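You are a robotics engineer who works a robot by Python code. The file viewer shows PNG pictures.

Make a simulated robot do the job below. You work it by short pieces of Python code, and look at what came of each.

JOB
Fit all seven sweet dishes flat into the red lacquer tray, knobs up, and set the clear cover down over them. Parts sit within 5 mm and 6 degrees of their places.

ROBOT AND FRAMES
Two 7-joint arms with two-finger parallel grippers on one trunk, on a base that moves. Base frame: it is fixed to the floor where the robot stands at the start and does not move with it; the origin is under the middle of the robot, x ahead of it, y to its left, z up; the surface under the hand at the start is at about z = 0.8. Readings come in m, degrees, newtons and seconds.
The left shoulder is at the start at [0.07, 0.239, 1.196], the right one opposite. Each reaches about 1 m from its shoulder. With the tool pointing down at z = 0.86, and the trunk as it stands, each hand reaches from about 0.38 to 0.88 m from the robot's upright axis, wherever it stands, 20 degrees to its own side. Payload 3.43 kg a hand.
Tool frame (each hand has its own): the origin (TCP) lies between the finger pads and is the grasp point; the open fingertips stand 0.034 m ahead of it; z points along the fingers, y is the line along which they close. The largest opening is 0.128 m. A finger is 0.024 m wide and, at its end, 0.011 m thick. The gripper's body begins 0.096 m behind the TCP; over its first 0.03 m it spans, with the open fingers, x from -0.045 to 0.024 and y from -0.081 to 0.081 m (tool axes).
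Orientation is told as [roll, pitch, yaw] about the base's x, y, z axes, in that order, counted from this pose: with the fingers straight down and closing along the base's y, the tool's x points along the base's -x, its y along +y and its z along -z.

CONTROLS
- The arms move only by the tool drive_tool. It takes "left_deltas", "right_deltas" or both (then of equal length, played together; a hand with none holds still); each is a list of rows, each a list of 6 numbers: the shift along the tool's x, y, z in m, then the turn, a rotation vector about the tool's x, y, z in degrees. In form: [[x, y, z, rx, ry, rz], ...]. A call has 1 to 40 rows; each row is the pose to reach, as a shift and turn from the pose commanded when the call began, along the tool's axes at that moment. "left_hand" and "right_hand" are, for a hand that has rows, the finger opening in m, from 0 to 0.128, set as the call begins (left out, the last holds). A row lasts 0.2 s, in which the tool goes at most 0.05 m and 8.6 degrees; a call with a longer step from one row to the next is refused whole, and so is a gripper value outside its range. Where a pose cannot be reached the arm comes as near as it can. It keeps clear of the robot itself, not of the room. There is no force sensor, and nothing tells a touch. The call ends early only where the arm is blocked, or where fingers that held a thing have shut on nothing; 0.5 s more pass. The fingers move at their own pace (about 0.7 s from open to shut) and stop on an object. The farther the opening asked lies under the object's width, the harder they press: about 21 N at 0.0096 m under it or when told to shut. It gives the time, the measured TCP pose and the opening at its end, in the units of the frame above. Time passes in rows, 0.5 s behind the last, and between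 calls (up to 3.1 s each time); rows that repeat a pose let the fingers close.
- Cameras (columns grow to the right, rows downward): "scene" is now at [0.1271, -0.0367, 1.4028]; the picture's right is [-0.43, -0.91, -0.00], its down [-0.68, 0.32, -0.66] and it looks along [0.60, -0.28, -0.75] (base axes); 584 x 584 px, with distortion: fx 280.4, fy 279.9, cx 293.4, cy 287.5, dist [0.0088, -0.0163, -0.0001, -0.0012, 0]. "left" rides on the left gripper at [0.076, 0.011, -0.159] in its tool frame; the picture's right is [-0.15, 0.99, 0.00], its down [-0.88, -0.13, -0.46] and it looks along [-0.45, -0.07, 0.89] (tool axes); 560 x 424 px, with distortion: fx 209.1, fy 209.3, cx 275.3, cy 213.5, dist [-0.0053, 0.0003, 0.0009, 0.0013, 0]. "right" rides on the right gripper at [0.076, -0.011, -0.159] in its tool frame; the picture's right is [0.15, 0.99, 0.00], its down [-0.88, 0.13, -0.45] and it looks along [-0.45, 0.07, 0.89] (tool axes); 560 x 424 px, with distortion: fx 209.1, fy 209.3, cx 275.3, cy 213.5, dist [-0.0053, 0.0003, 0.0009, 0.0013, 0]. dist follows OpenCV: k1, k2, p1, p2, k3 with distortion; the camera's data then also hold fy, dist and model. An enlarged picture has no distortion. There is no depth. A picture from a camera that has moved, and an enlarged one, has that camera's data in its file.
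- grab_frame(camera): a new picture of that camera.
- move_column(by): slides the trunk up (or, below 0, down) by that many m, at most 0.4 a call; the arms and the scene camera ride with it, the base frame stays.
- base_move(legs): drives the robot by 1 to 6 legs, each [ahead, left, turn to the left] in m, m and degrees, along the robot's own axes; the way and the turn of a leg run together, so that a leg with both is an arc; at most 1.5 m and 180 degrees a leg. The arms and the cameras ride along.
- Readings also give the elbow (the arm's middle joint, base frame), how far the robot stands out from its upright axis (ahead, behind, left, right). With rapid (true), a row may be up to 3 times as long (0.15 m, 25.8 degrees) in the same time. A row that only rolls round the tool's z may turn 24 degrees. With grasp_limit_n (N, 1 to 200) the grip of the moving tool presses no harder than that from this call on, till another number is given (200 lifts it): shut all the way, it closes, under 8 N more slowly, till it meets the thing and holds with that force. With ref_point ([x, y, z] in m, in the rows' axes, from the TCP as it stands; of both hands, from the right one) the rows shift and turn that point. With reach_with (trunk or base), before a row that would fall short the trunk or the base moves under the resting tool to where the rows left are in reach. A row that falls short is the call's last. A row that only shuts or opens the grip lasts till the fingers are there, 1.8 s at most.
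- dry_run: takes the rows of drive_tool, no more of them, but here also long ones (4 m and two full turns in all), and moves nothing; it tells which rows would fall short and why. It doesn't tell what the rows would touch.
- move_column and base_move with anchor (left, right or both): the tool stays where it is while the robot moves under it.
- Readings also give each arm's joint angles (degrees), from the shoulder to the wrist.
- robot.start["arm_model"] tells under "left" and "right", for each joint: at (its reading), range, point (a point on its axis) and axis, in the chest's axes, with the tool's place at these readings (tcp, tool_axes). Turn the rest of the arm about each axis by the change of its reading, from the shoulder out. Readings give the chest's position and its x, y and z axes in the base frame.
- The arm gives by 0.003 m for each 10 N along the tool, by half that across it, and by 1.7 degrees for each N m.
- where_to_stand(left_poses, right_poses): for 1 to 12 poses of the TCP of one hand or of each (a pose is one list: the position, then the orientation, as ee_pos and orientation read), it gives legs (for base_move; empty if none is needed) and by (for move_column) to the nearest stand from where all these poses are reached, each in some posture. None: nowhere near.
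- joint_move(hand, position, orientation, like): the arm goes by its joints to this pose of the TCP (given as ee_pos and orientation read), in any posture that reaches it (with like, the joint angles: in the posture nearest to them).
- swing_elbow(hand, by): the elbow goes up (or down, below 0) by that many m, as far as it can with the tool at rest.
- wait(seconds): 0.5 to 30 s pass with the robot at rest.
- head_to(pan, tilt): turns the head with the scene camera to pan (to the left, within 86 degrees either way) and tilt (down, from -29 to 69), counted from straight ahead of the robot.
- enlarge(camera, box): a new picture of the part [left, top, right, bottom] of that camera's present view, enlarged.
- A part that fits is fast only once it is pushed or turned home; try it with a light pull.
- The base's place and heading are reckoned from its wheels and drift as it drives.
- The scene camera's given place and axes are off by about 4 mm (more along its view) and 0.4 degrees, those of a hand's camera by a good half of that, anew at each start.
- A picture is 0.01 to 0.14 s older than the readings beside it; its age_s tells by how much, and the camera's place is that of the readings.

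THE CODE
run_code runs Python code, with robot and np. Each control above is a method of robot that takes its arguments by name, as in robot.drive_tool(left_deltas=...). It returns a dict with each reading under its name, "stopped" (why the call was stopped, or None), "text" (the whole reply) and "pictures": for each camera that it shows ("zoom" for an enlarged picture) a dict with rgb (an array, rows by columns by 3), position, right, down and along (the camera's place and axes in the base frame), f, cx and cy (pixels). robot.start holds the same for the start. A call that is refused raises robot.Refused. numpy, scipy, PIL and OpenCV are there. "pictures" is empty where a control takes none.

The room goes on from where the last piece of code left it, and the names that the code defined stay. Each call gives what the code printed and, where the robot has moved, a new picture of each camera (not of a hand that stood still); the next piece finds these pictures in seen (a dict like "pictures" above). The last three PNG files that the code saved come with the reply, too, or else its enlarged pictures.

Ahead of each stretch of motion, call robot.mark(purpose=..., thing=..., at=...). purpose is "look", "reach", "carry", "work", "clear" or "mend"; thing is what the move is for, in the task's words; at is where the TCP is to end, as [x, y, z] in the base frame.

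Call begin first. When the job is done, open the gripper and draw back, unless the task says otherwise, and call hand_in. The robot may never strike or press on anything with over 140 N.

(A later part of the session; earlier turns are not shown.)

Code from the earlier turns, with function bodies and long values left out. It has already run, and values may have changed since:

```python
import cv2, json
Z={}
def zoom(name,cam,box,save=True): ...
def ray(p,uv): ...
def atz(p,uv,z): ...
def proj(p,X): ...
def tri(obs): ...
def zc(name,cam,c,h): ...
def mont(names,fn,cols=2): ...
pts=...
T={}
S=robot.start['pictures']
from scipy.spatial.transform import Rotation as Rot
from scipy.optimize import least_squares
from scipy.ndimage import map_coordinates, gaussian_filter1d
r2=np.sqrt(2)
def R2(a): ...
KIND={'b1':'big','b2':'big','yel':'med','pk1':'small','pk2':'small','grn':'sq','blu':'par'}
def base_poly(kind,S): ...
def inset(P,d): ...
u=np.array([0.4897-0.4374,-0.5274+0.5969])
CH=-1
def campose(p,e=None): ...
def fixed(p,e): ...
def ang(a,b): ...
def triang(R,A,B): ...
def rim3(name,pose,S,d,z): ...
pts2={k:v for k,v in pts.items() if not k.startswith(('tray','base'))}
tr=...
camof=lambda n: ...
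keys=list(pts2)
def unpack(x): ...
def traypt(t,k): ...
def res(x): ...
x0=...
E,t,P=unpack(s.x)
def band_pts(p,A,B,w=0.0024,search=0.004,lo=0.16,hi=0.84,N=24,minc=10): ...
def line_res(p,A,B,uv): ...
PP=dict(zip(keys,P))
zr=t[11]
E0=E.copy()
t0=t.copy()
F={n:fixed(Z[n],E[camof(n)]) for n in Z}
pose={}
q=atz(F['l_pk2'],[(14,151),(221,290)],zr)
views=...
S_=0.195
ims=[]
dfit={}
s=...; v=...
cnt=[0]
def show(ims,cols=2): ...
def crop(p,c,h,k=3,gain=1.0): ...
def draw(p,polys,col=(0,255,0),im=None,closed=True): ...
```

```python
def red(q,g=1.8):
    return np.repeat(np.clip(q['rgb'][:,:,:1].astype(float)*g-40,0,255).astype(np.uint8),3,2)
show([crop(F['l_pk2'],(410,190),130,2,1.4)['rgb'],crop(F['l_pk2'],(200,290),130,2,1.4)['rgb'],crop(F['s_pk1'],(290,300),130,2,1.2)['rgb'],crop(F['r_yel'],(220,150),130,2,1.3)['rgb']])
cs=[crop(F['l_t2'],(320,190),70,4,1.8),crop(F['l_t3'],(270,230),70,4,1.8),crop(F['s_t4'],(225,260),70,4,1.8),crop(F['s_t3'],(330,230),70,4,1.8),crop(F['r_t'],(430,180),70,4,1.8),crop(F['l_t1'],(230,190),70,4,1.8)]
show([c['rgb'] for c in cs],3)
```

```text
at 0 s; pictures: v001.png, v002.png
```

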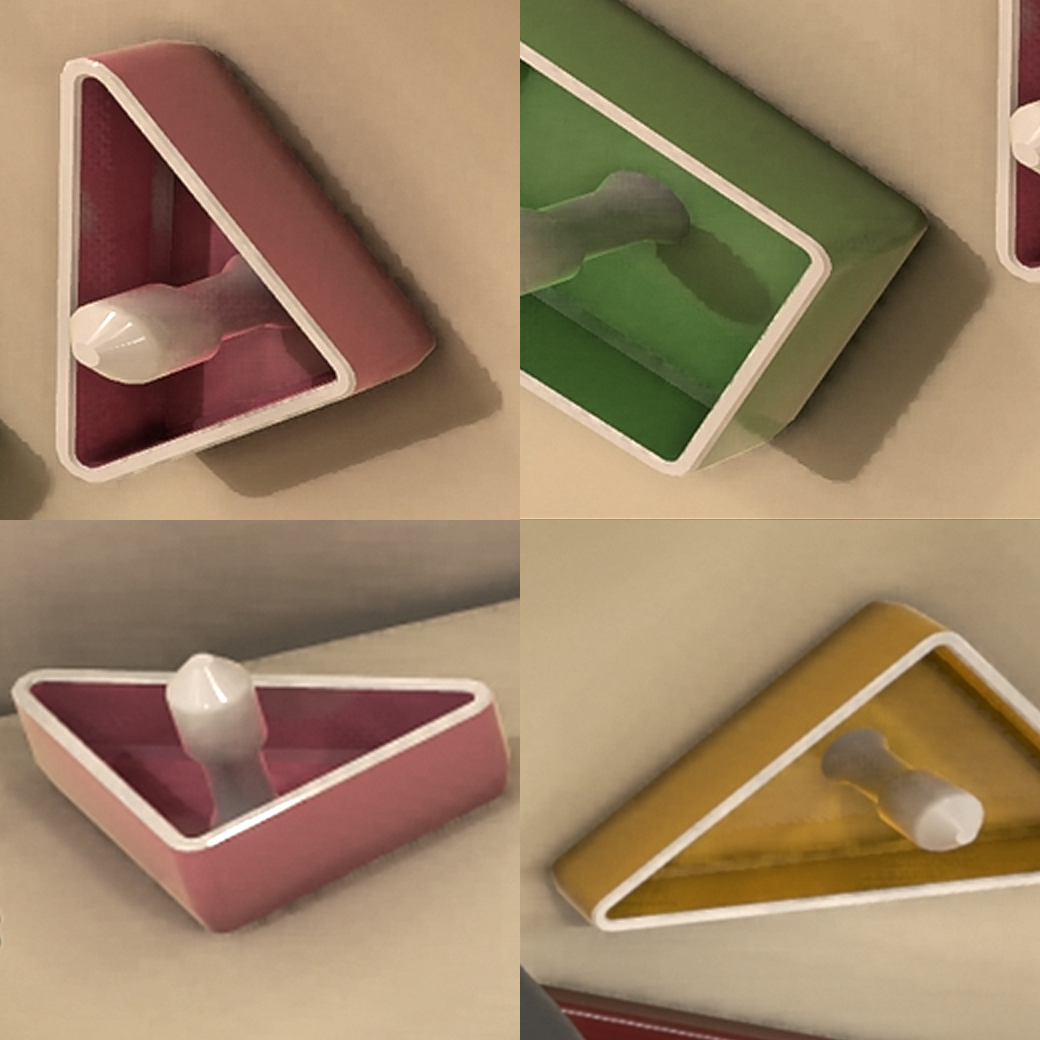

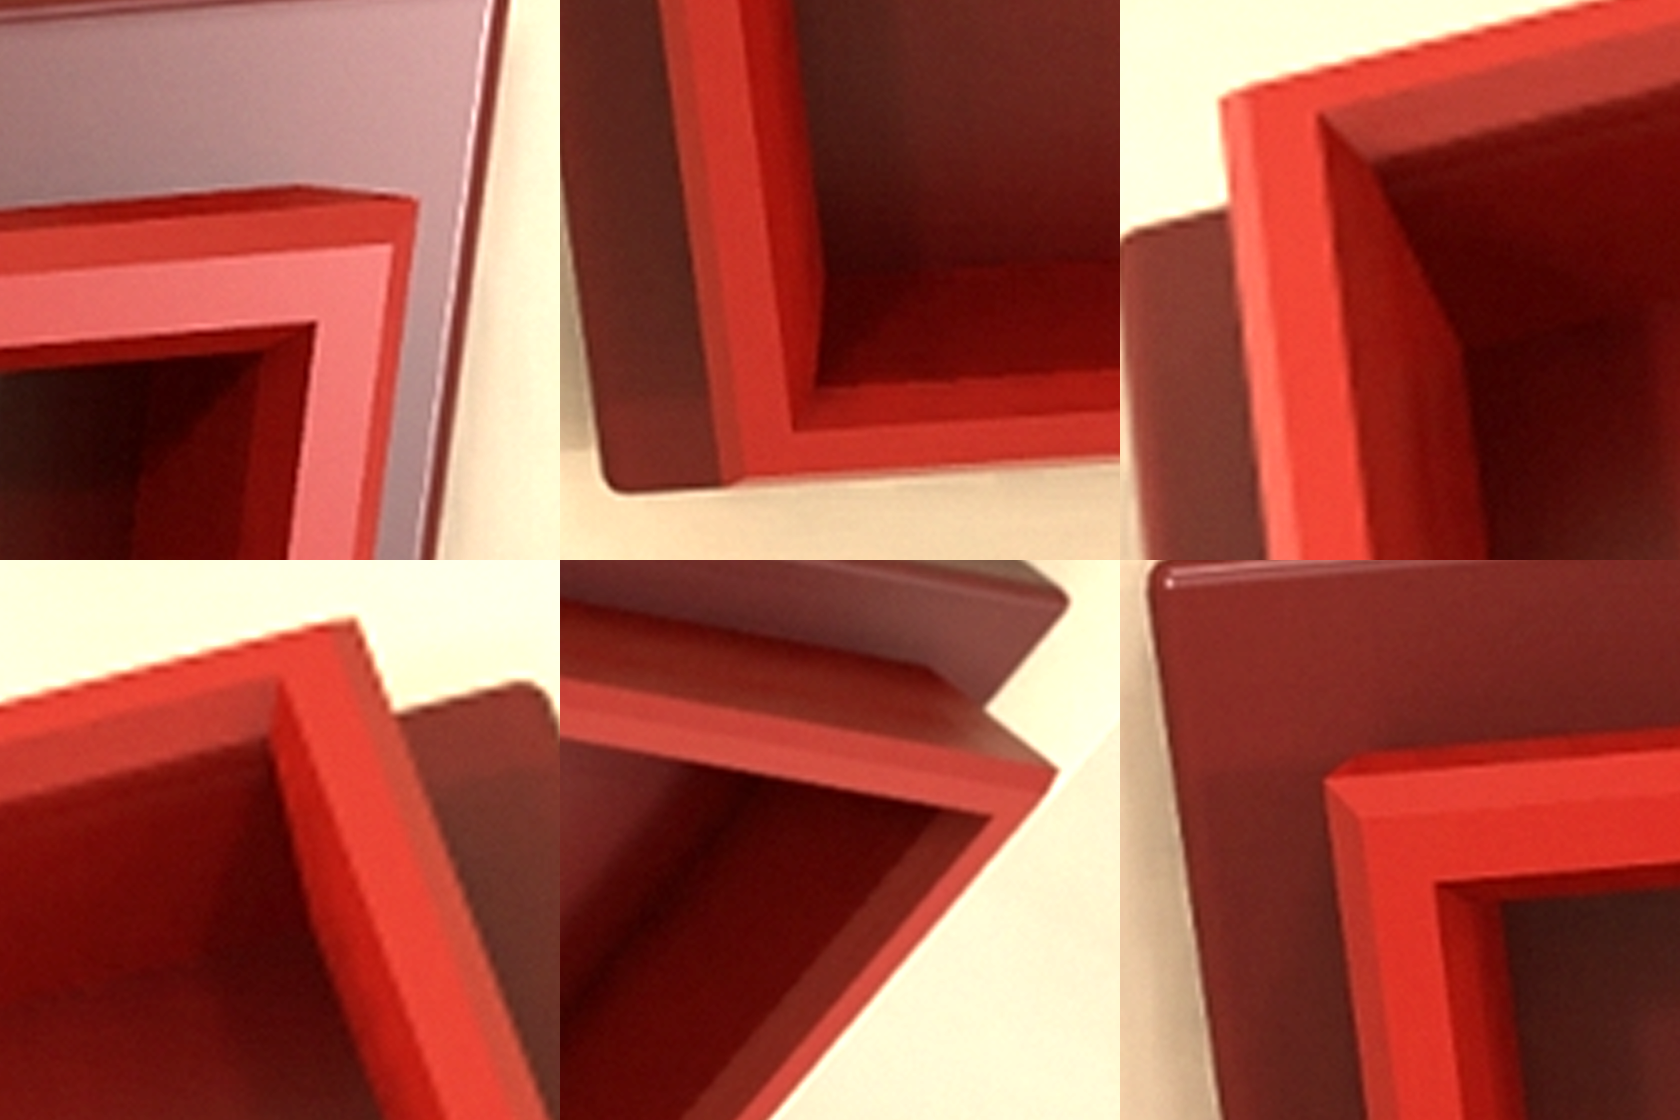

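```python
def diag(p,uv,sx,sy):
    f=lambda x: proj(p,np.r_[R2(t0[2])@[sx*x[0],sy*x[0]]+t0[:2],x[1]])[0]-uv
    return least_squares(f,[0.1,0.82]).x
print('l_t2 top',diag(cs[0],(316,321),-1,1),'ch',diag(cs[0],(262,353),-1,1),'otop',diag(cs[0],(393,244),-1,1),'ow',diag(cs[0],(418,200),-1,1),'ft',diag(cs[0],(300,184),-1,1))
print('l_t3 top',diag(cs[1],(234,431),1,-1),'ch',diag(cs[1],(258,386),1,-1),'fl',diag(cs[1],(264,274),1,-1))
print('s_t4 top',diag(cs[2],(198,115),1,1),'ch',diag(cs[2],(256,163),1,1),'fl',diag(cs[2],(341,347),1,1))
print('l_t1 top',diag(cs[5],(316,325),-1,-1),'ch',diag(cs[5],(380,343),-1,-1),'otop',diag(cs[5],(241,257),-1,-1),'ow',diag(cs[5],(206,219),-1,-1))
def rounded(Pq,r,n=6):
    C=inset(Pq,r); out=[]
    for i in range(len(Pq)):
        u=Pq[i]-Pq[i-1]; v=Pq[(i+1)%len(Pq)]-Pq[i]
        a0=np.arctan2(-u[0],u[1]); a1=np.arctan2(-v[0],v[1]); a1=a0+(a1-a0)%(2*np.pi)
        for a in np.linspace(a0,a1,n): out.append(C[i]+r*np.array([np.cos(a),np.sin(a)]))
    return np.array(out)
def outl(nm,ps,z,d=0.0006,S=0.199,r=0.004):
    Q=rounded(inset(base_poly(KIND[nm],S),d),r)@R2(ps[2]).T+ps[:2]; return np.c_[Q,np.full(len(Q),z)]
def circ(c,r,z): a=np.linspace(0,2*np.pi,30); return np.c_[c[0]+r*np.cos(a),c[1]+r*np.sin(a),np.full(30,z)]
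ims=[]
for nm,q in [('pk2',crop(F['l_pk2'],(410,190),120,3,1.4)),('pk1',crop(F['s_pk1'],(290,300),130,3,1.2)),('pk2',crop(F['s_pk2'],(160,330),120,3,1.2)),('yel',crop(F['s_yel'],(370,340),130,3,1.1))]:
    im=draw(q,[outl(nm,pose[nm],zr),outl(nm,pose[nm],zr-0.015)]); im=draw(q,[circ(pose[nm],0.0065,0.830),circ(pose[nm],0.0065,0.818)],(0,0,255),im); ims.append(im)
show(ims)
zg=0.854
print(robot.where_to_stand(left_poses=[[*pose['pk1'][:2],zg,0,0,0],[*pose['yel'][:2],zg,0,0,0],[0.815,-0.325,0.885,0,0,0]],right_poses=[[*pose['b2'][:2],zg,0,0,0],[*pose['blu'][:2],zg,0,0,0],[0.7,-0.035,zg,0,0,0]]))
```

```text
l_t2 top [0.1021 0.8248] ch [0.1005 0.8222] otop [0.1056 0.825 ] ow [0.1076 0.8229] ft [0.1077 0.807 ]
l_t3 top [0.1016 0.8264] ch [0.0999 0.8235] fl [0.1003 0.8078]
s_t4 top [0.1021 0.8256] ch [0.1001 0.823 ] fl [0.1004 0.8085]
l_t1 top [0.1019 0.8271] ch [0.0997 0.8164] otop [0.1055 0.8265] ow [0.1074 0.8245]
{'stopped': None, 'text': 'legs: [[0.375, -0.15, 0.0]]\nby: 0.2', 'legs': [[0.375, -0.15, 0.0]], 'by': 0.2, 'pictures': {}}
at 0 s; pictures: scene, v003.png
```

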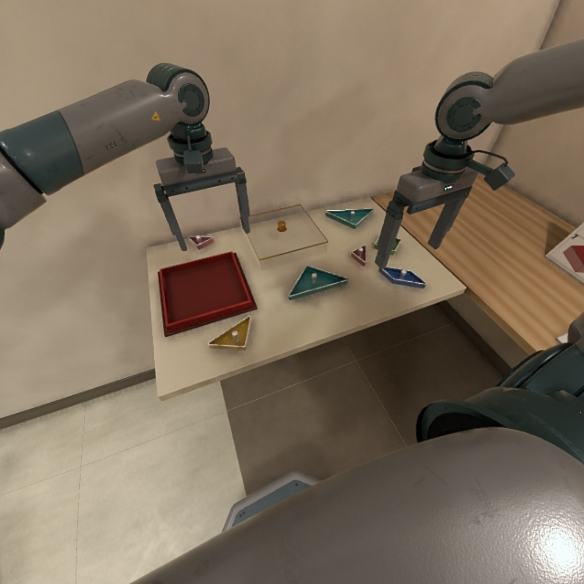

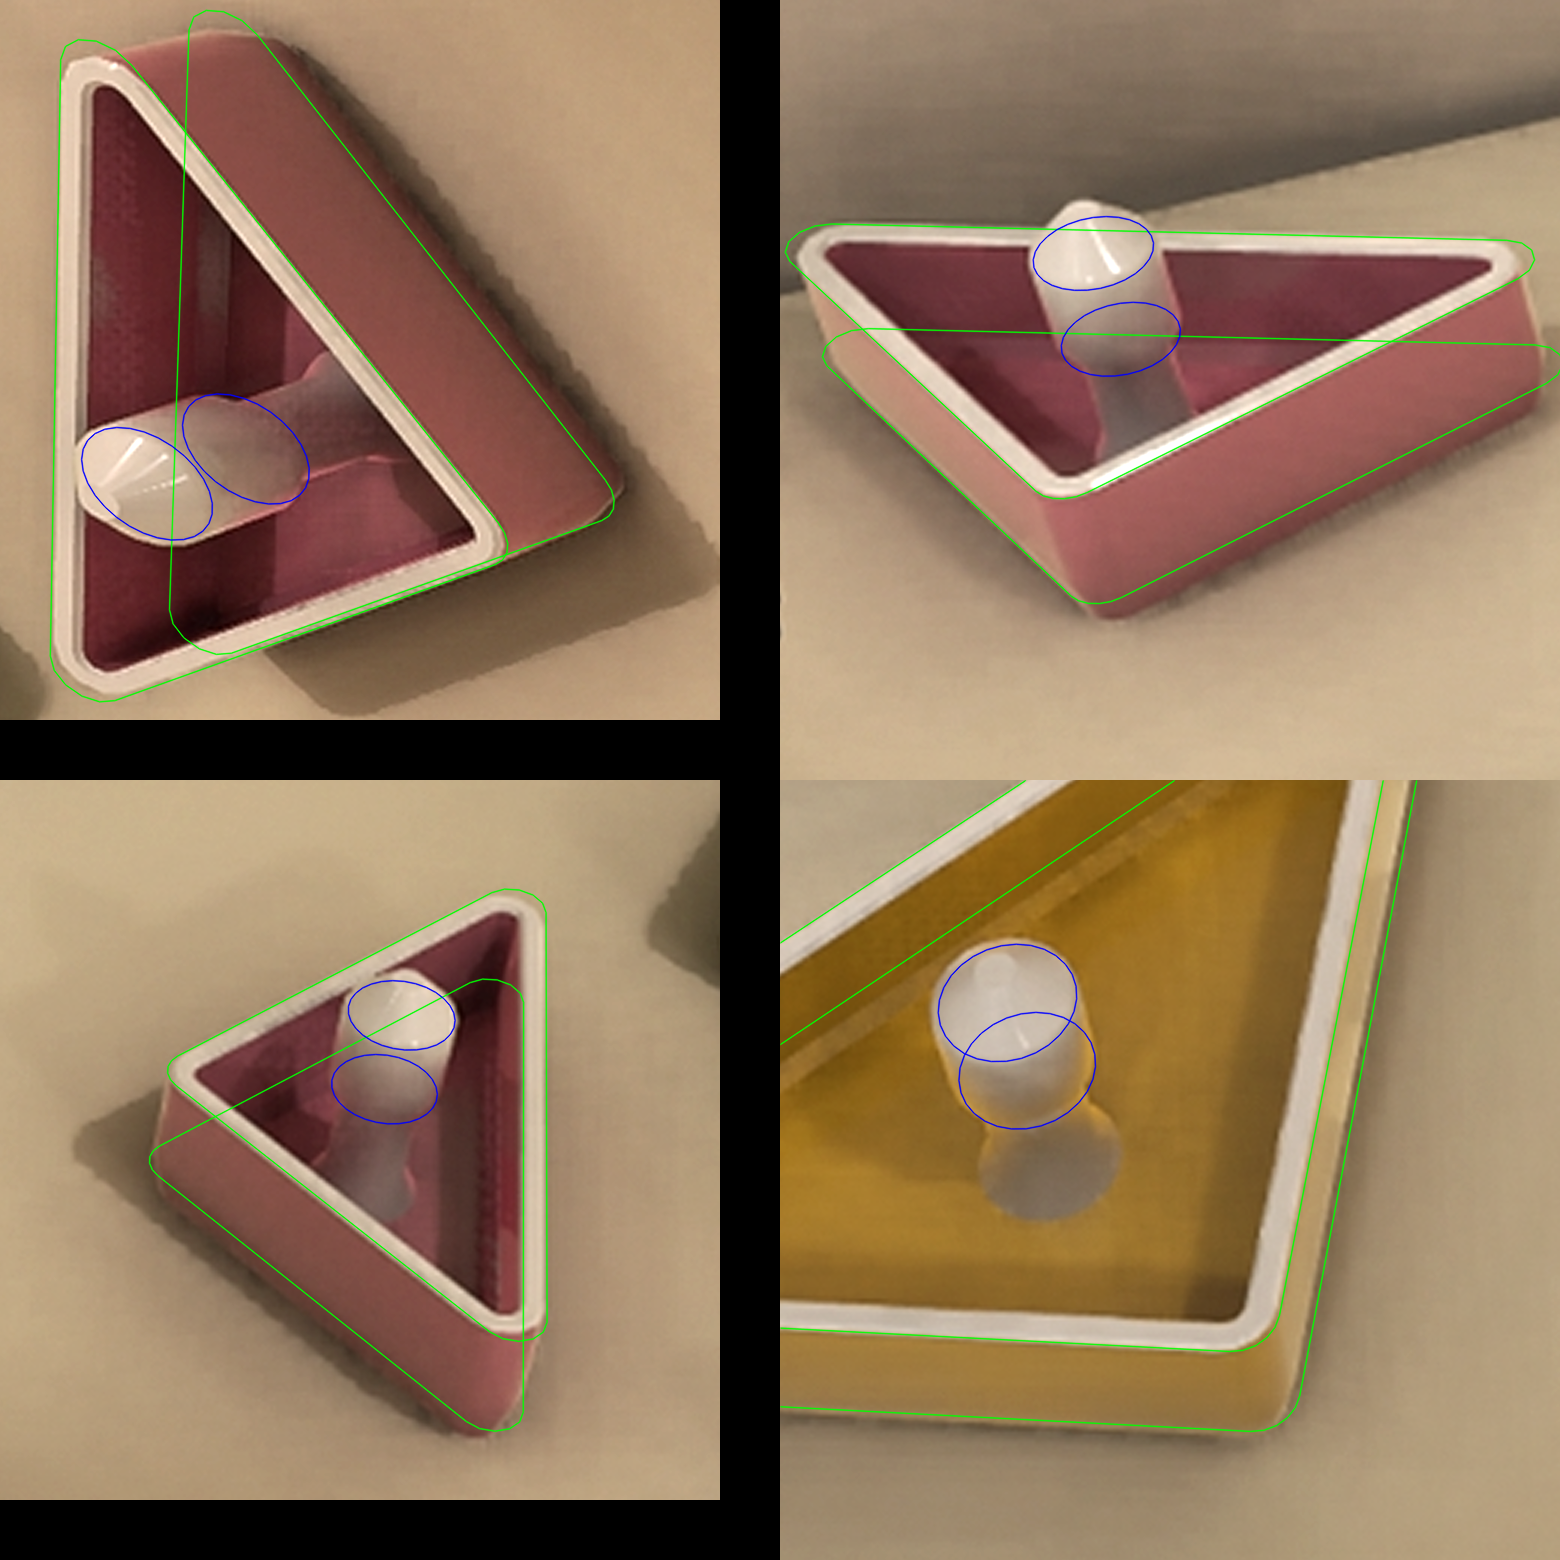

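```python
zc('l_f1','left',(204,203),28);zc('l_f2','left',(346,184),28);zc('r_f1','right',(204,185),28);zc('r_f2','right',(346,204),28)
show([np.clip(Z[n]['rgb']*1.7,0,255).astype(np.uint8) for n in['l_f1','l_f2','r_f1','r_f2']])
from scipy.optimize import linprog
import itertools
S_=0.2
slots={'A':('big',[(0,0),(2,2),(-2,2)]),'B':('big',[(0,0),(-2,2),(-2,-2)]),'M':('med',[(2,-2),(2,0),(0,-2)]),'s1':('small',[(1,1),(2,0),(2,2)]),
 's2':('small',[(0,0),(-1,-1),(1,-1)]),'Q':('sq',[(0,0),(1,-1),(2,0),(1,1)]),'P':('par',[(-2,-2),(0,-2),(1,-1),(-1,-1)])}
def match(kind,V):
    B=base_poly(kind,S_); out=[]
    for a in range(0,360,45):
        Q=B@R2(a).T; c=V.mean(0)-Q.mean(0); Q=Q+c
        if max(np.linalg.norm(V-q,axis=1).min() for q in Q)<1e-6: out.append(np.r_[c,a])
    return out
wrap=lambda a:(a+180)%360-180
for k in range(4):
    sl={n:match(kd,(np.array(V)*[-1,1]*S_/4)@R2(90*k).T) for n,(kd,V) in slots.items()}
    for bb in (('A','B'),('B','A')):
        for ss in (('s1','s2'),('s2','s1')):
            asg=dict(b1=bb[0],b2=bb[1],pk1=ss[0],pk2=ss[1],yel='M',grn='Q',blu='P')
            ro={n:min([wrap(o[2]+t0[2]-pose[n][2]) for o in sl[s]],key=abs) for n,s in asg.items()}
            print(k,bb,ss,{n:int(v) for n,v in ro.items()},int(sum(abs(v) for v in ro.values())))
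    print({n:v[0].round(3).tolist() for n,v in sl.items()})
```

```text
0 ('A', 'B') ('s1', 's2') {'b1': -88, 'b2': 16, 'pk1': -156, 'pk2': 31, 'yel': 24, 'grn': 8, 'blu': -54} 381
0 ('A', 'B') ('s2', 's1') {'b1': -88, 'b2': 16, 'pk1': -66, 'pk2': -58, 'yel': 24, 'grn': 8, 'blu': -54} 318
0 ('B', 'A') ('s1', 's2') {'b1': -178, 'b2': 106, 'pk1': -156, 'pk2': 31, 'yel': 24, 'grn': 8, 'blu': -54} 561
0 ('B', 'A') ('s2', 's1') {'b1': -178, 'b2': 106, 'pk1': -66, 'pk2': -58, 'yel': 24, 'grn': 8, 'blu': -54} 498
{'A': [-0.0, 0.059, 45.0], 'B': [0.059, 0.0, 315.0], 'M': [-0.071, -0.071, 0.0], 's1': [-0.079, 0.05, 135.0], 's2': [0.0, -0.029, 225.0], 'Q': [-0.05, 0.0, 45.0], 'P': [0.025, -0.075, 0.0]}
1 ('A', 'B') ('s1', 's2') {'b1': 1, 'b2': 106, 'pk1': -66, 'pk2': 121, 'yel': 114, 'grn': 8, 'blu': 35} 454
1 ('A', 'B') ('s2', 's1') {'b1': 1, 'b2': 106, 'pk1': 23, 'pk2': 31, 'yel': 114, 'grn': 8, 'blu': 35} 321
1 ('B', 'A') ('s1', 's2') {'b1': -88, 'b2': -163, 'pk1': -66, 'pk2': 121, 'yel': 114, 'grn': 8, 'blu': 35} 597
1 ('B', 'A') ('s2', 's1') {'b1': -88, 'b2': -163, 'pk1': 23, 'pk2': 31, 'yel': 114, 'grn': 8, 'blu': 35} 465
{'A': [-0.059, -0.0, 135.0], 'B': [-0.0, 0.059, 45.0], 'M': [0.071, -0.071, 90.0], 's1': [-0.05, -0.079, 225.0], 's2': [0.029, 0.0, 315.0], 'Q': [-0.0, -0.05, 45.0], 'P': [0.075, 0.025, 90.0]}
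2 ('A', 'B') ('s1', 's2') {'b1': 91, 'b2': -163, 'pk1': 23, 'pk2': -148, 'yel': -155, 'grn': 8, 'blu': -54} 645
2 ('A', 'B') ('s2', 's1') {'b1': 91, 'b2': -163, 'pk1': 113, 'pk2': 121, 'yel': -155, 'grn': 8, 'blu': -54} 708
2 ('B', 'A') ('s1', 's2') {'b1': 1, 'b2': -73, 'pk1': 23, 'pk2': -148, 'yel': -155, 'grn': 8, 'blu': -54} 465
2 ('B', 'A') ('s2', 's1') {'b1': 1, 'b2': -73, 'pk1': 113, 'pk2': 121, 'yel': -155, 'grn': 8, 'blu': -54} 528
{'A': [-0.0, -0.059, 225.0], 'B': [-0.059, 0.0, 135.0], 'M': [0.071, 0.071, 180.0], 's1': [0.079, -0.05, 315.0], 's2': [0.0, 0.029, 45.0], 'Q': [0.05, -0.0, 45.0], 'P': [-0.025, 0.075, 0.0]}
3 ('A', 'B') ('s1', 's2') {'b1': -178, 'b2': -73, 'pk1': 113, 'pk2': -58, 'yel': -65, 'grn': 8, 'blu': 35} 533
3 ('A', 'B') ('s2', 's1') {'b1': -178, 'b2': -73, 'pk1': -156, 'pk2': -148, 'yel': -65, 'grn': 8, 'blu': 35} 665
3 ('B', 'A') ('s1', 's2') {'b1': 91, 'b2': 16, 'pk1': 113, 'pk2': -58, 'yel': -65, 'grn': 8, 'blu': 35} 389
3 ('B', 'A') ('s2', 's1') {'b1': 91, 'b2': 16, 'pk1': -156, 'pk2': -148, 'yel': -65, 'grn': 8, 'blu': 35} 521
{'A': [0.059, -0.0, 315.0], 'B': [-0.0, -0.059, 225.0], 'M': [-0.071, 0.071, 270.0], 's1': [0.05, 0.079, 45.0], 's2': [-0.029, 0.0, 135.0], 'Q': [0.0, 0.05, 45.0], 'P': [-0.075, -0.025, 90.0]}
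at 0 s; pictures: v004.png
```

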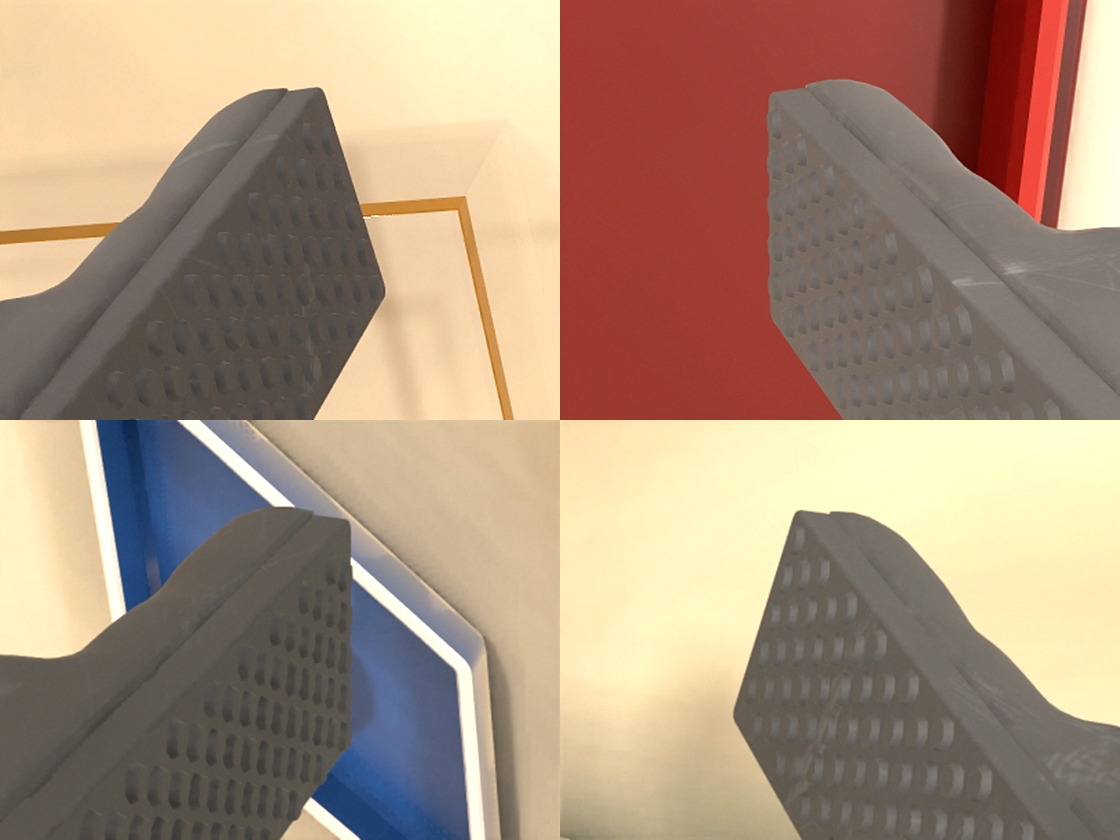

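```python
R0=np.diag([-1.,1,-1])
def Rw(rpy): return Rot.from_euler('xyz',rpy,degrees=True).as_matrix()@R0
def rpy_of(R): return Rot.from_matrix(R@R0.T).as_euler('xyz',degrees=True)
st=robot.start
MOUNT={}
for h in('left','right'):
    Rt=Rw(st[h+'_orientation']); tt=np.array(st[h+'_ee_pos']); Rc,tc=campose(st['pictures'][h])
    MOUNT[h]=(Rt.T@Rc,Rt.T@(tc-tt)); print(h,MOUNT[h])
ftips={'l_f1':[(322,86),(386,294)],'l_f2':[(210,92),(210,315)],'r_f1':[(351,98),(351,324)],'r_f2':[(236,90),(173,297)]}
for n,uv in ftips.items():
    h={'l':'left','r':'right'}[n[0]]
    q=dict(Z[n]); R,tt=MOUNT[h]; q.update(position=tt,right=R[:,0],down=R[:,1],along=R[:,2])
    print(n,(atz(q,uv,0.034)*1000).round(1).tolist(),(atz(fixed(q,E0[camof(n)]),uv,0.034)*1000).round(1).tolist())
CMD={h:(Rw(st[h+'_orientation']),np.array(st[h+'_ee_pos'])) for h in('left','right')}
def rows_of(h,poses):
    R,t=CMD[h]
    return [[float(v) for v in np.r_[R.T@(tt-t),Rot.from_matrix(R.T@RR).as_rotvec(degrees=True)]] for RR,tt in poses]
def W(x,y,z,yaw): return (Rw([0,0,yaw]),np.array([x,y,z],float))
sl={n:match(kd,(np.array(V)*[-1,1]*S_/4)) for n,(kd,V) in slots.items()}
asg=dict(b1='A',b2='B',pk1='s2',pk2='s1',yel='M',grn='Q',blu='P')
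slot={n:min(sl[s],key=lambda o:abs(wrap(o[2]+t0[2]-pose[n][2]))) for n,s in asg.items()}
def comp(a,b): return np.r_[R2(a[2])@b[:2]+a[:2],wrap(a[2]+b[2])]
tgt={n:comp(t0[:3],slot[n]) for n in slot}
for n in tgt: print(n,tgt[n],wrap(tgt[n][2]-pose[n][2]))
def test(h,seq,sh):
    ps=[]
    for n,y0 in seq:
        if n=='cov': a=np.array([0.82,-0.328,0]); b=np.r_[t0[:2],0]
        else: a=pose[n]; b=tgt[n]
        for q,yw in((a,y0),(b,y0+wrap(b[2]-a[2]))):
            for z in(0.92,0.854,0.92): ps.append(W(q[0]-sh[0],q[1]-sh[1],z,yw))
    return robot.dry_run(**{h+'_deltas':rows_of(h,ps)})['text']
for sh in[(0.12,-0.1),(0.15,-0.14)]:
    print(sh)
    print(test('left',[('b1',15),('yel',-60),('pk1',0)],sh))
    print(test('right',[('b2',0),('blu',40),('grn',10)],sh))
    print(test('right',[('pk2',55),('cov',20)],sh))
```

```text
left (array([[-0.1469, -0.8798, -0.4521],
       [ 0.9892, -0.1299, -0.0686],
       [ 0.0016, -0.4573,  0.8893]]), array([ 0.0781,  0.0123, -0.1578]))
right (array([[ 0.145 , -0.8803, -0.4518],
       [ 0.9894,  0.1289,  0.0664],
       [-0.0002, -0.4566,  0.8897]]), array([ 0.0779, -0.0115, -0.1604]))
l_f1 [[15.1, -63.8, 34.0], [-7.9, -64.0, 34.0]] [[12.6, -64.0, 34.0], [-10.6, -64.1, 34.0]]
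l_f2 [[14.9, 62.8, 34.0], [-7.8, 62.6, 34.0]] [[13.0, 63.5, 34.0], [-9.9, 63.4, 34.0]]
r_f1 [[12.5, -63.8, 34.0], [-11.1, -63.7, 34.0]] [[12.2, -63.7, 34.0], [-11.4, -63.7, 34.0]]
r_f2 [[12.5, 64.6, 34.0], [-10.8, 64.7, 34.0]] [[11.8, 64.8, 34.0], [-11.5, 64.9, 34.0]]
b1 [ 0.7052  0.0227 41.1453] -88.66895513943317
b2 [  0.7597  -0.0397 -48.8547] 16.724007661194378
pk1 [   0.6993   -0.065  -138.8547] -66.12717863891196
pk2 [  0.6255   0.0195 131.1453] -58.69582344198079
yel [ 0.6259 -0.1015 -3.8547] 24.94936294521696
grn [ 0.6513 -0.0324 41.1453] 8.566079266865756
blu [ 0.7211 -0.1122 -3.8547] -54.98888030782109
(0.12, -0.1)
left hand would fall short: row 4, 5, 6 (row 4: joint 7 at its end (1 is at the shoulder); short by 0.023 m and 6.0 degrees; another posture of the arm reaches the last pose; with reach_with the robot looks for a place from which the rows are in reach)
right hand would fall short: row 2, 4, 5, 6, 7, 10, 11, 12, 13, 16, 17, 18 (row 2: joint 1, 2 at its end (1 is at the shoulder); short by 0.019 m and 0.0 degrees; another posture of the arm reaches the last pose; with reach_with the robot looks for a place from which the rows are in reach)
right hand would fall short: row 4, 5, 6, 7, 8, 9, 10, 11, 12 (row 4: joint 1, 2 at its end (1 is at the shoulder); short by 0.292 m and 32.0 degrees; another posture of the arm reaches the last pose; with reach_with the robot looks for a place from which the rows are in reach)
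(0.15, -0.14)
left hand would fall short: row 4, 5, 6 (row 4: joint 7 at its end (1 is at the shoulder); short by 0.019 m and 5.0 degrees; another posture of the arm reaches the last pose; with reach_with the robot looks for a place from which the rows are in reach)
right hand would fall short: row 4, 5, 6, 7, 10, 11, 12, 13, 16, 17, 18 (row 4: joint 1, 2 at its end (1 is at the shoulder); short by 0.357 m and 11.0 degrees; another posture of the arm reaches the last pose; with reach_with the robot looks for a place from which the rows are in reach)
right hand would fall short: row 4, 5, 6, 7, 8, 9, 10, 11, 12 (row 4: joint 1, 2 at its end (1 is at the shoulder); short by 0.325 m and 36.0 degrees; another posture of the arm reaches the last pose; with reach_with the robot looks for a place from which the rows are in reach)
at 0 s; pictures: scene
```

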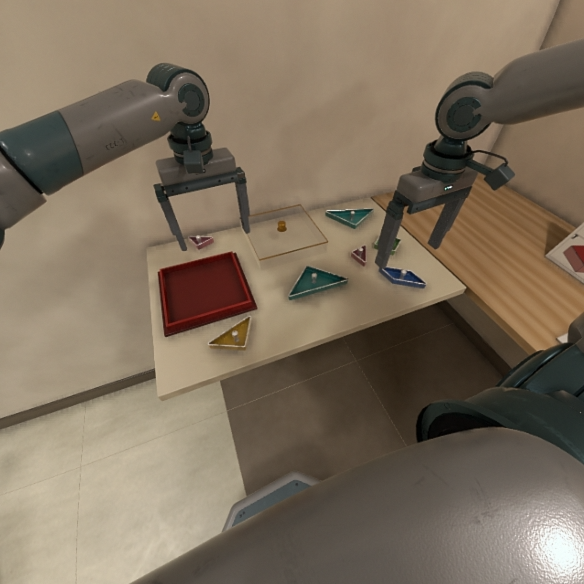

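```python
AM=st['arm_model']
def fk(h,q,allpts=False):
    m=AM[h]; R=np.eye(3); t=np.zeros(3); P=[]
    for i in range(7):
        a=np.array(m['axis'][i]); a=a/np.linalg.norm(a); p=np.array(m['point'][i]); P.append(R@p+t)
        Ri=Rot.from_rotvec(a*np.radians(q[i]-m['at'][i])).as_matrix()
        t=t+R@(p-Ri@p); R=R@Ri
    out=(R@np.array(m['tool_axes']).T, R@np.array(m['tcp'])+t)
    return out+(np.array(P),) if allpts else out
chest=np.array([0.006,-0.002,1.192])
def ik(h,RT,q0,sh,ez=None,w=0.0005):
    rg=np.array(AM[h]['range']); c=chest+[sh[0],sh[1],0]
    def f(q):
        R,t,P=fk(h,q,True)
        return np.r_[(t+c-RT[1])*100,Rot.from_matrix(R.T@RT[0]).as_rotvec()*30,w*(q-q0),0 if ez is None else (P[3,2]-ez)*3]
    s=least_squares(f,np.clip(q0,rg[:,0]+1,rg[:,1]-1),bounds=(rg[:,0],rg[:,1])); return s.x,np.linalg.norm(s.fun[:6])
sh=(0.14,-0.12)
qr=np.array(AM['right']['at']); ql=np.array(AM['left']['at'])
rng=np.random.default_rng(0); rg=np.array(AM['right']['range'])
for nm,yw in(('blu',30),('grn',0),('b2',0)):
  for ez in(0.03,-0.1):
    sols=[]
    for i in range(16):
        q,e=ik('right',W(*pose[nm][:2],0.96,yw),rng.uniform(rg[:,0],rg[:,1]),sh,ez,1e-5)
        if e<0.01 and not any(np.abs(q-s_).max()<10 for s_ in sols): sols.append(q)
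    for q in sols:
        pth=[fk('right',qr+(q-qr)*u) for u in np.linspace(0,1,21)]
        a,b=pth[0][1],pth[-1][1]
        dev=max(np.linalg.norm(p[1]-(a+(b-a)*u)) for p,u in zip(pth,np.linspace(0,1,21)))
        print(nm,ez,q.round(0),'elbow',fk('right',q,True)[2][3].round(2),'dev %.2f tilt %.0f'%(dev,max(np.degrees(np.arccos(-p[0][2,2]/1.0001)) for p in pth)))
```

```text
blu 0.03 [  94.  -19.   94.  137.  -91.  -85. -148.] elbow [ 0.48 -0.13  0.03] dev 0.56 tilt 122
blu 0.03 [ 94. -19.  94. 137.  89.  85.  32.] elbow [ 0.48 -0.13  0.03] dev 0.64 tilt 163
blu 0.03 [  -1.   94.   -2.  137.  -89.   85. -163.] elbow [ 0.1  -0.66  0.03] dev 0.28 tilt 74
blu 0.03 [ -1.  94.  -2. 137.  91. -85.  17.] elbow [ 0.1  -0.66  0.03] dev 0.01 tilt 1
blu -0.1 [   5.   75.    5.  137.   88. -108.   17.] elbow [ 0.11 -0.65 -0.1 ] dev 0.02 tilt 2
blu -0.1 [ 75. -17.  74. 137.  92. 108.  32.] elbow [ 0.47 -0.14 -0.1 ] dev 0.59 tilt 168
blu -0.1 [  75.  -17.   74.  137.  -88. -108. -148.] elbow [ 0.47 -0.14 -0.1 ] dev 0.47 tilt 103
grn 0.03 [ 94. -14.  95. 110.  87.  85.  85.] elbow [ 0.49 -0.16  0.03] dev 0.70 tilt 173
grn 0.03 [-66. 104.  61. 110.  94. -83.  32.] elbow [ 0.19 -0.65  0.04] dev 0.04 tilt 1
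grn 0.03 [ 108.   77. -111.  110.   93.  -85.   32.] elbow [ 0.19 -0.65  0.03] dev 0.10 tilt 13
grn 0.03 [ 108.   77. -111.  110.  -87.   85. -148.] elbow [ 0.19 -0.65  0.03] dev 0.22 tilt 84
grn -0.1 [ 75. -12.  72. 110.  99. 109.  86.] elbow [ 0.48 -0.18 -0.1 ] dev 0.63 tilt 171
grn -0.1 [  43.   69.  -29.  110.  -99.  109. -150.] elbow [ 0.2  -0.63 -0.1 ] dev 0.29 tilt 89
grn -0.1 [  43.   70.  -29.  110.   81. -109.   30.] elbow [ 0.2  -0.63 -0.1 ] dev 0.08 tilt 4
grn -0.1 [  75.  -12.   72.  110.  -81. -109.  -94.] elbow [ 0.48 -0.18 -0.1 ] dev 0.46 tilt 90
grn -0.1 [-66. 104.  61. 110.  94. -83.  32.] elbow [ 0.19 -0.65  0.04] dev 0.04 tilt 1
b2 0.03 [  97.   54. -102.   77.   96.  -85.   22.] elbow [ 0.34 -0.57  0.03] dev 0.14 tilt 19
b2 0.03 [  97.   54. -102.   77.  -84.   85. -158.] elbow [ 0.34 -0.57  0.03] dev 0.23 tilt 88
b2 0.03 [-66. 131.  46.  77. 112. -71.  18.] elbow [ 0.35 -0.54  0.1 ] dev 0.04 tilt 4
b2 0.03 [ 94. -11.  97.  77.  84.  85. 115.] elbow [ 0.49 -0.18  0.03] dev 0.77 tilt 173
b2 0.03 [ 94. -11.  97.  77. -96. -85. -65.] elbow [ 0.49 -0.18  0.03] dev 0.63 tilt 100
b2 0.03 [ -66.  131.   46.   77.  -68.   71. -162.] elbow [ 0.35 -0.54  0.1 ] dev 0.29 tilt 67
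b2 -0.1 [ -66.  131.   46.   77.  -68.   71. -162.] elbow [ 0.35 -0.54  0.1 ] dev 0.29 tilt 67
b2 -0.1 [  74.   -8.   62.   77.  -68. -110.  -61.] elbow [ 0.48 -0.21 -0.1 ] dev 0.45 tilt 73
b2 -0.1 [ 74.  -8.  62.  77. 112. 110. 119.] elbow [ 0.48 -0.21 -0.1 ] dev 0.65 tilt 159
b2 -0.1 [  66.   49.  -46.   77.   68. -110.   18.] elbow [ 0.35 -0.54 -0.1 ] dev 0.15 tilt 10
b2 -0.1 [  66.   49.  -46.   77. -112.  110. -162.] elbow [ 0.35 -0.54 -0.1 ] dev 0.28 tilt 97
at 0 s; pictures: none, as the robot has not moved
```

```python
Fs=fixed(S['scene'],E0[0]); Fl=fixed(S['left'],E0[1]); Fr=fixed(S['right'],E0[2])
print('table far edge',atz(Fs,[(146,247),(371,196)],0.7985), atz(F['s_pk1'],[(0,305),(583,172)],0.7985))
print('table near',atz(Fs,[(158,396),(466,289)],0.7985))
zc('s_w','scene',(80,400),80); zc('l_w','left',(470,170),88); zc('s_b','scene',(490,340),70)
show(['s_w','l_w','s_b'],3)
```

```text
table far edge [[ 0.9725  0.0938  0.7985]
 [ 0.9148 -0.7585  0.7985]] [[ 0.962   0.0164  0.7985]
 [ 0.9482 -0.1866  0.7985]]
table near [[ 0.4492  0.1267  0.7985]
 [ 0.3878 -0.7059  0.7985]]
at 0 s; pictures: v005.png
```

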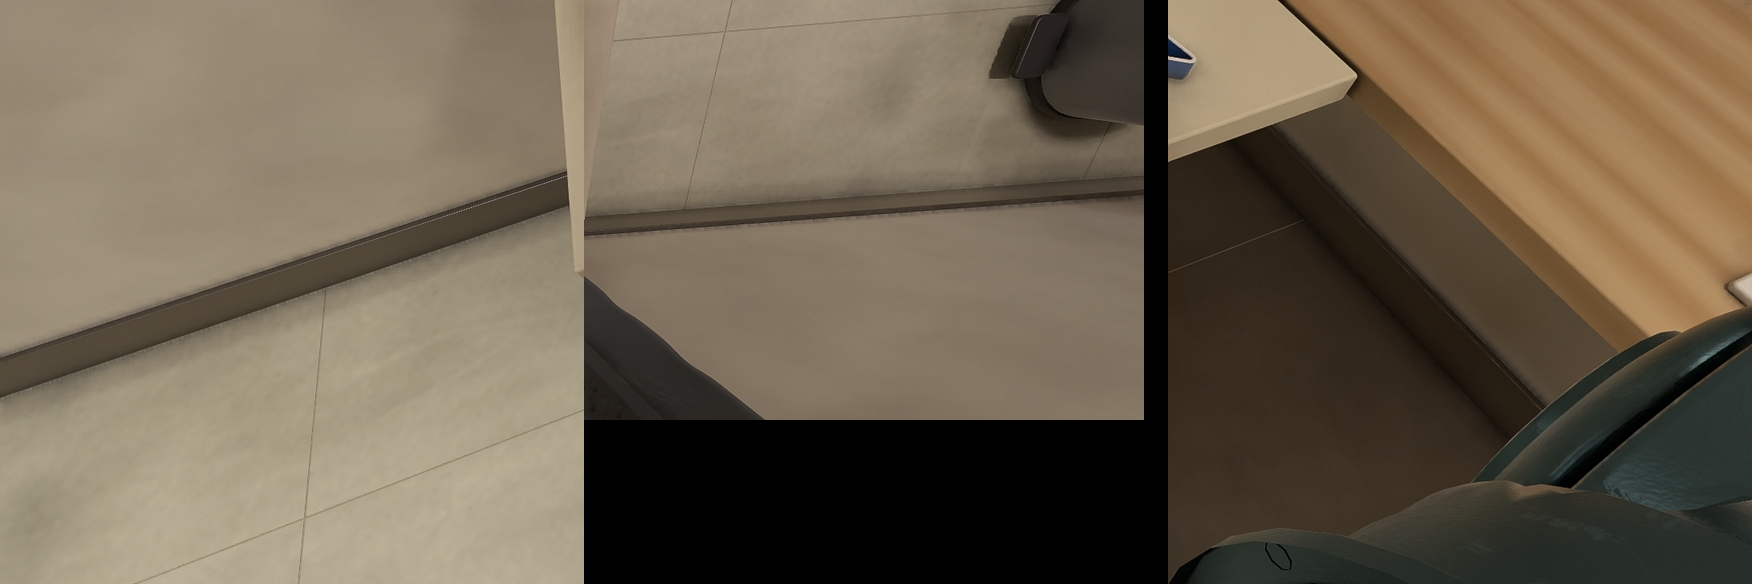

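```python
F={n:fixed(Z[n],E0[camof(n)]) for n in Z}
print('skirt s',atz(F['s_w'],[(0,397),(325,289),(568,206)],0))
print('skirt l',atz(F['l_w'],[(0,216),(102,209),(559,176)],0))
print('bench base',atz(F['s_b'],[(137,220),(337,440)],0))
zc('s_lg','scene',(195,150),100); zc('s_rg','scene',(450,165),105)
show(['s_lg','s_rg'])
print(atz(F['s_cover'],[(142,434),(544,326),(382,113),(28,192)],0.8445))
```

```text
skirt s [[1.0337 1.056  0.    ]
 [1.0051 0.6715 0.    ]
 [0.9845 0.3454 0.    ]]
skirt l [[0.9901 0.4901 0.    ]
 [1.0035 0.6762 0.    ]
 [1.0586 1.4871 0.    ]]
bench base [[ 0.5738 -1.3119  0.    ]
 [ 0.2143 -1.2817  0.    ]]
[[ 0.7086 -0.2056  0.8445]
 [ 0.6955 -0.4281  0.8445]
 [ 0.9164 -0.4417  0.8445]
 [ 0.9305 -0.2194  0.8445]]
at 0 s; pictures: v006.png
```

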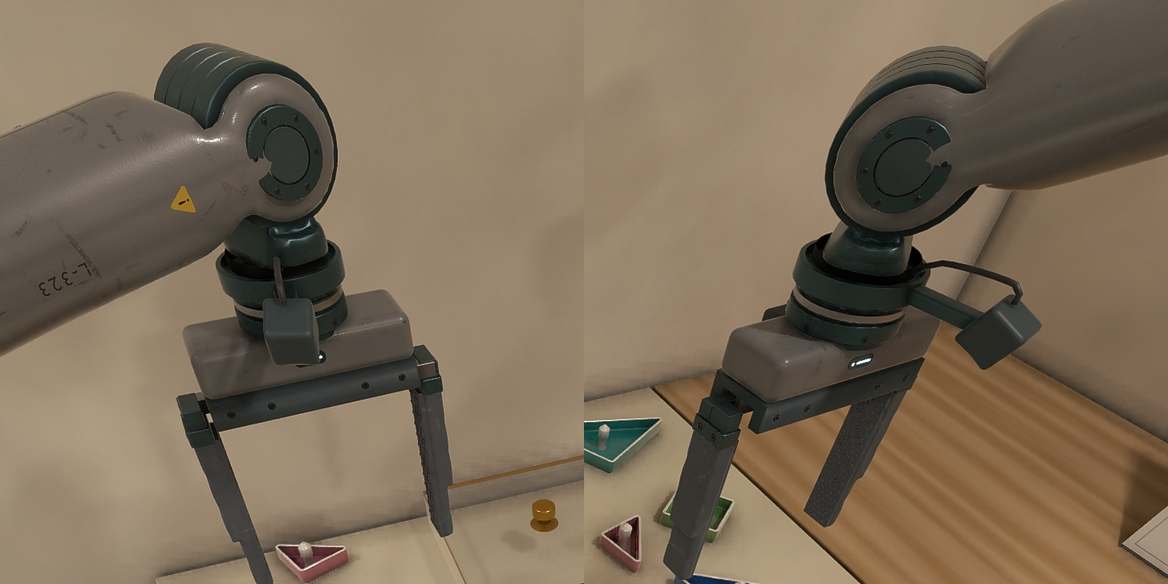

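```python
robot.mark(purpose='reach',thing='sweet dishes and tray (stand within reach)',at=[0.774,-0.204,1.045])
r=robot.base_move(legs=[[0.135,-0.11,0]]); print(r['text']); rb=r
```

```text
clock: 2.2
left_ee_pos: [0.7714, -0.203, 1.0466]
left_orientation: [0.1, 0.2, 0.0]
left_finger_gap: 0.128
left_joint angles: [94.3, 0.8, -82.2, 71.9, -88.4, 98.7, -108.5]
left_elbow: [0.6297, 0.1004, 1.232]
right_ee_pos: [0.549, -0.5473, 1.0456]
right_orientation: [0.1, 0.2, 0.0]
right_finger_gap: 0.1279
right_joint angles: [-10.8, 123.3, 3.3, 128.1, 112.1, -63.7, 37.1]
right_elbow: [0.28, -0.7066, 1.4205]
trunk travel left (down, up): [-0.676, 0.264]
robot x, y, heading: [0.1323, -0.1124, 0.1]
stands out: [0.687, 0.299, 0.3, 0.687]
chest position: [0.1387, -0.1123, 1.1946]
chest axes: [[1.0, 0.0006, -0.0032], [-0.0006, 1.0, 0.0016], [0.0032, -0.0016, 1.0]]
head pan, tilt: [-25.2, 48.1]
at 2 s; pictures: scene, right, left
```

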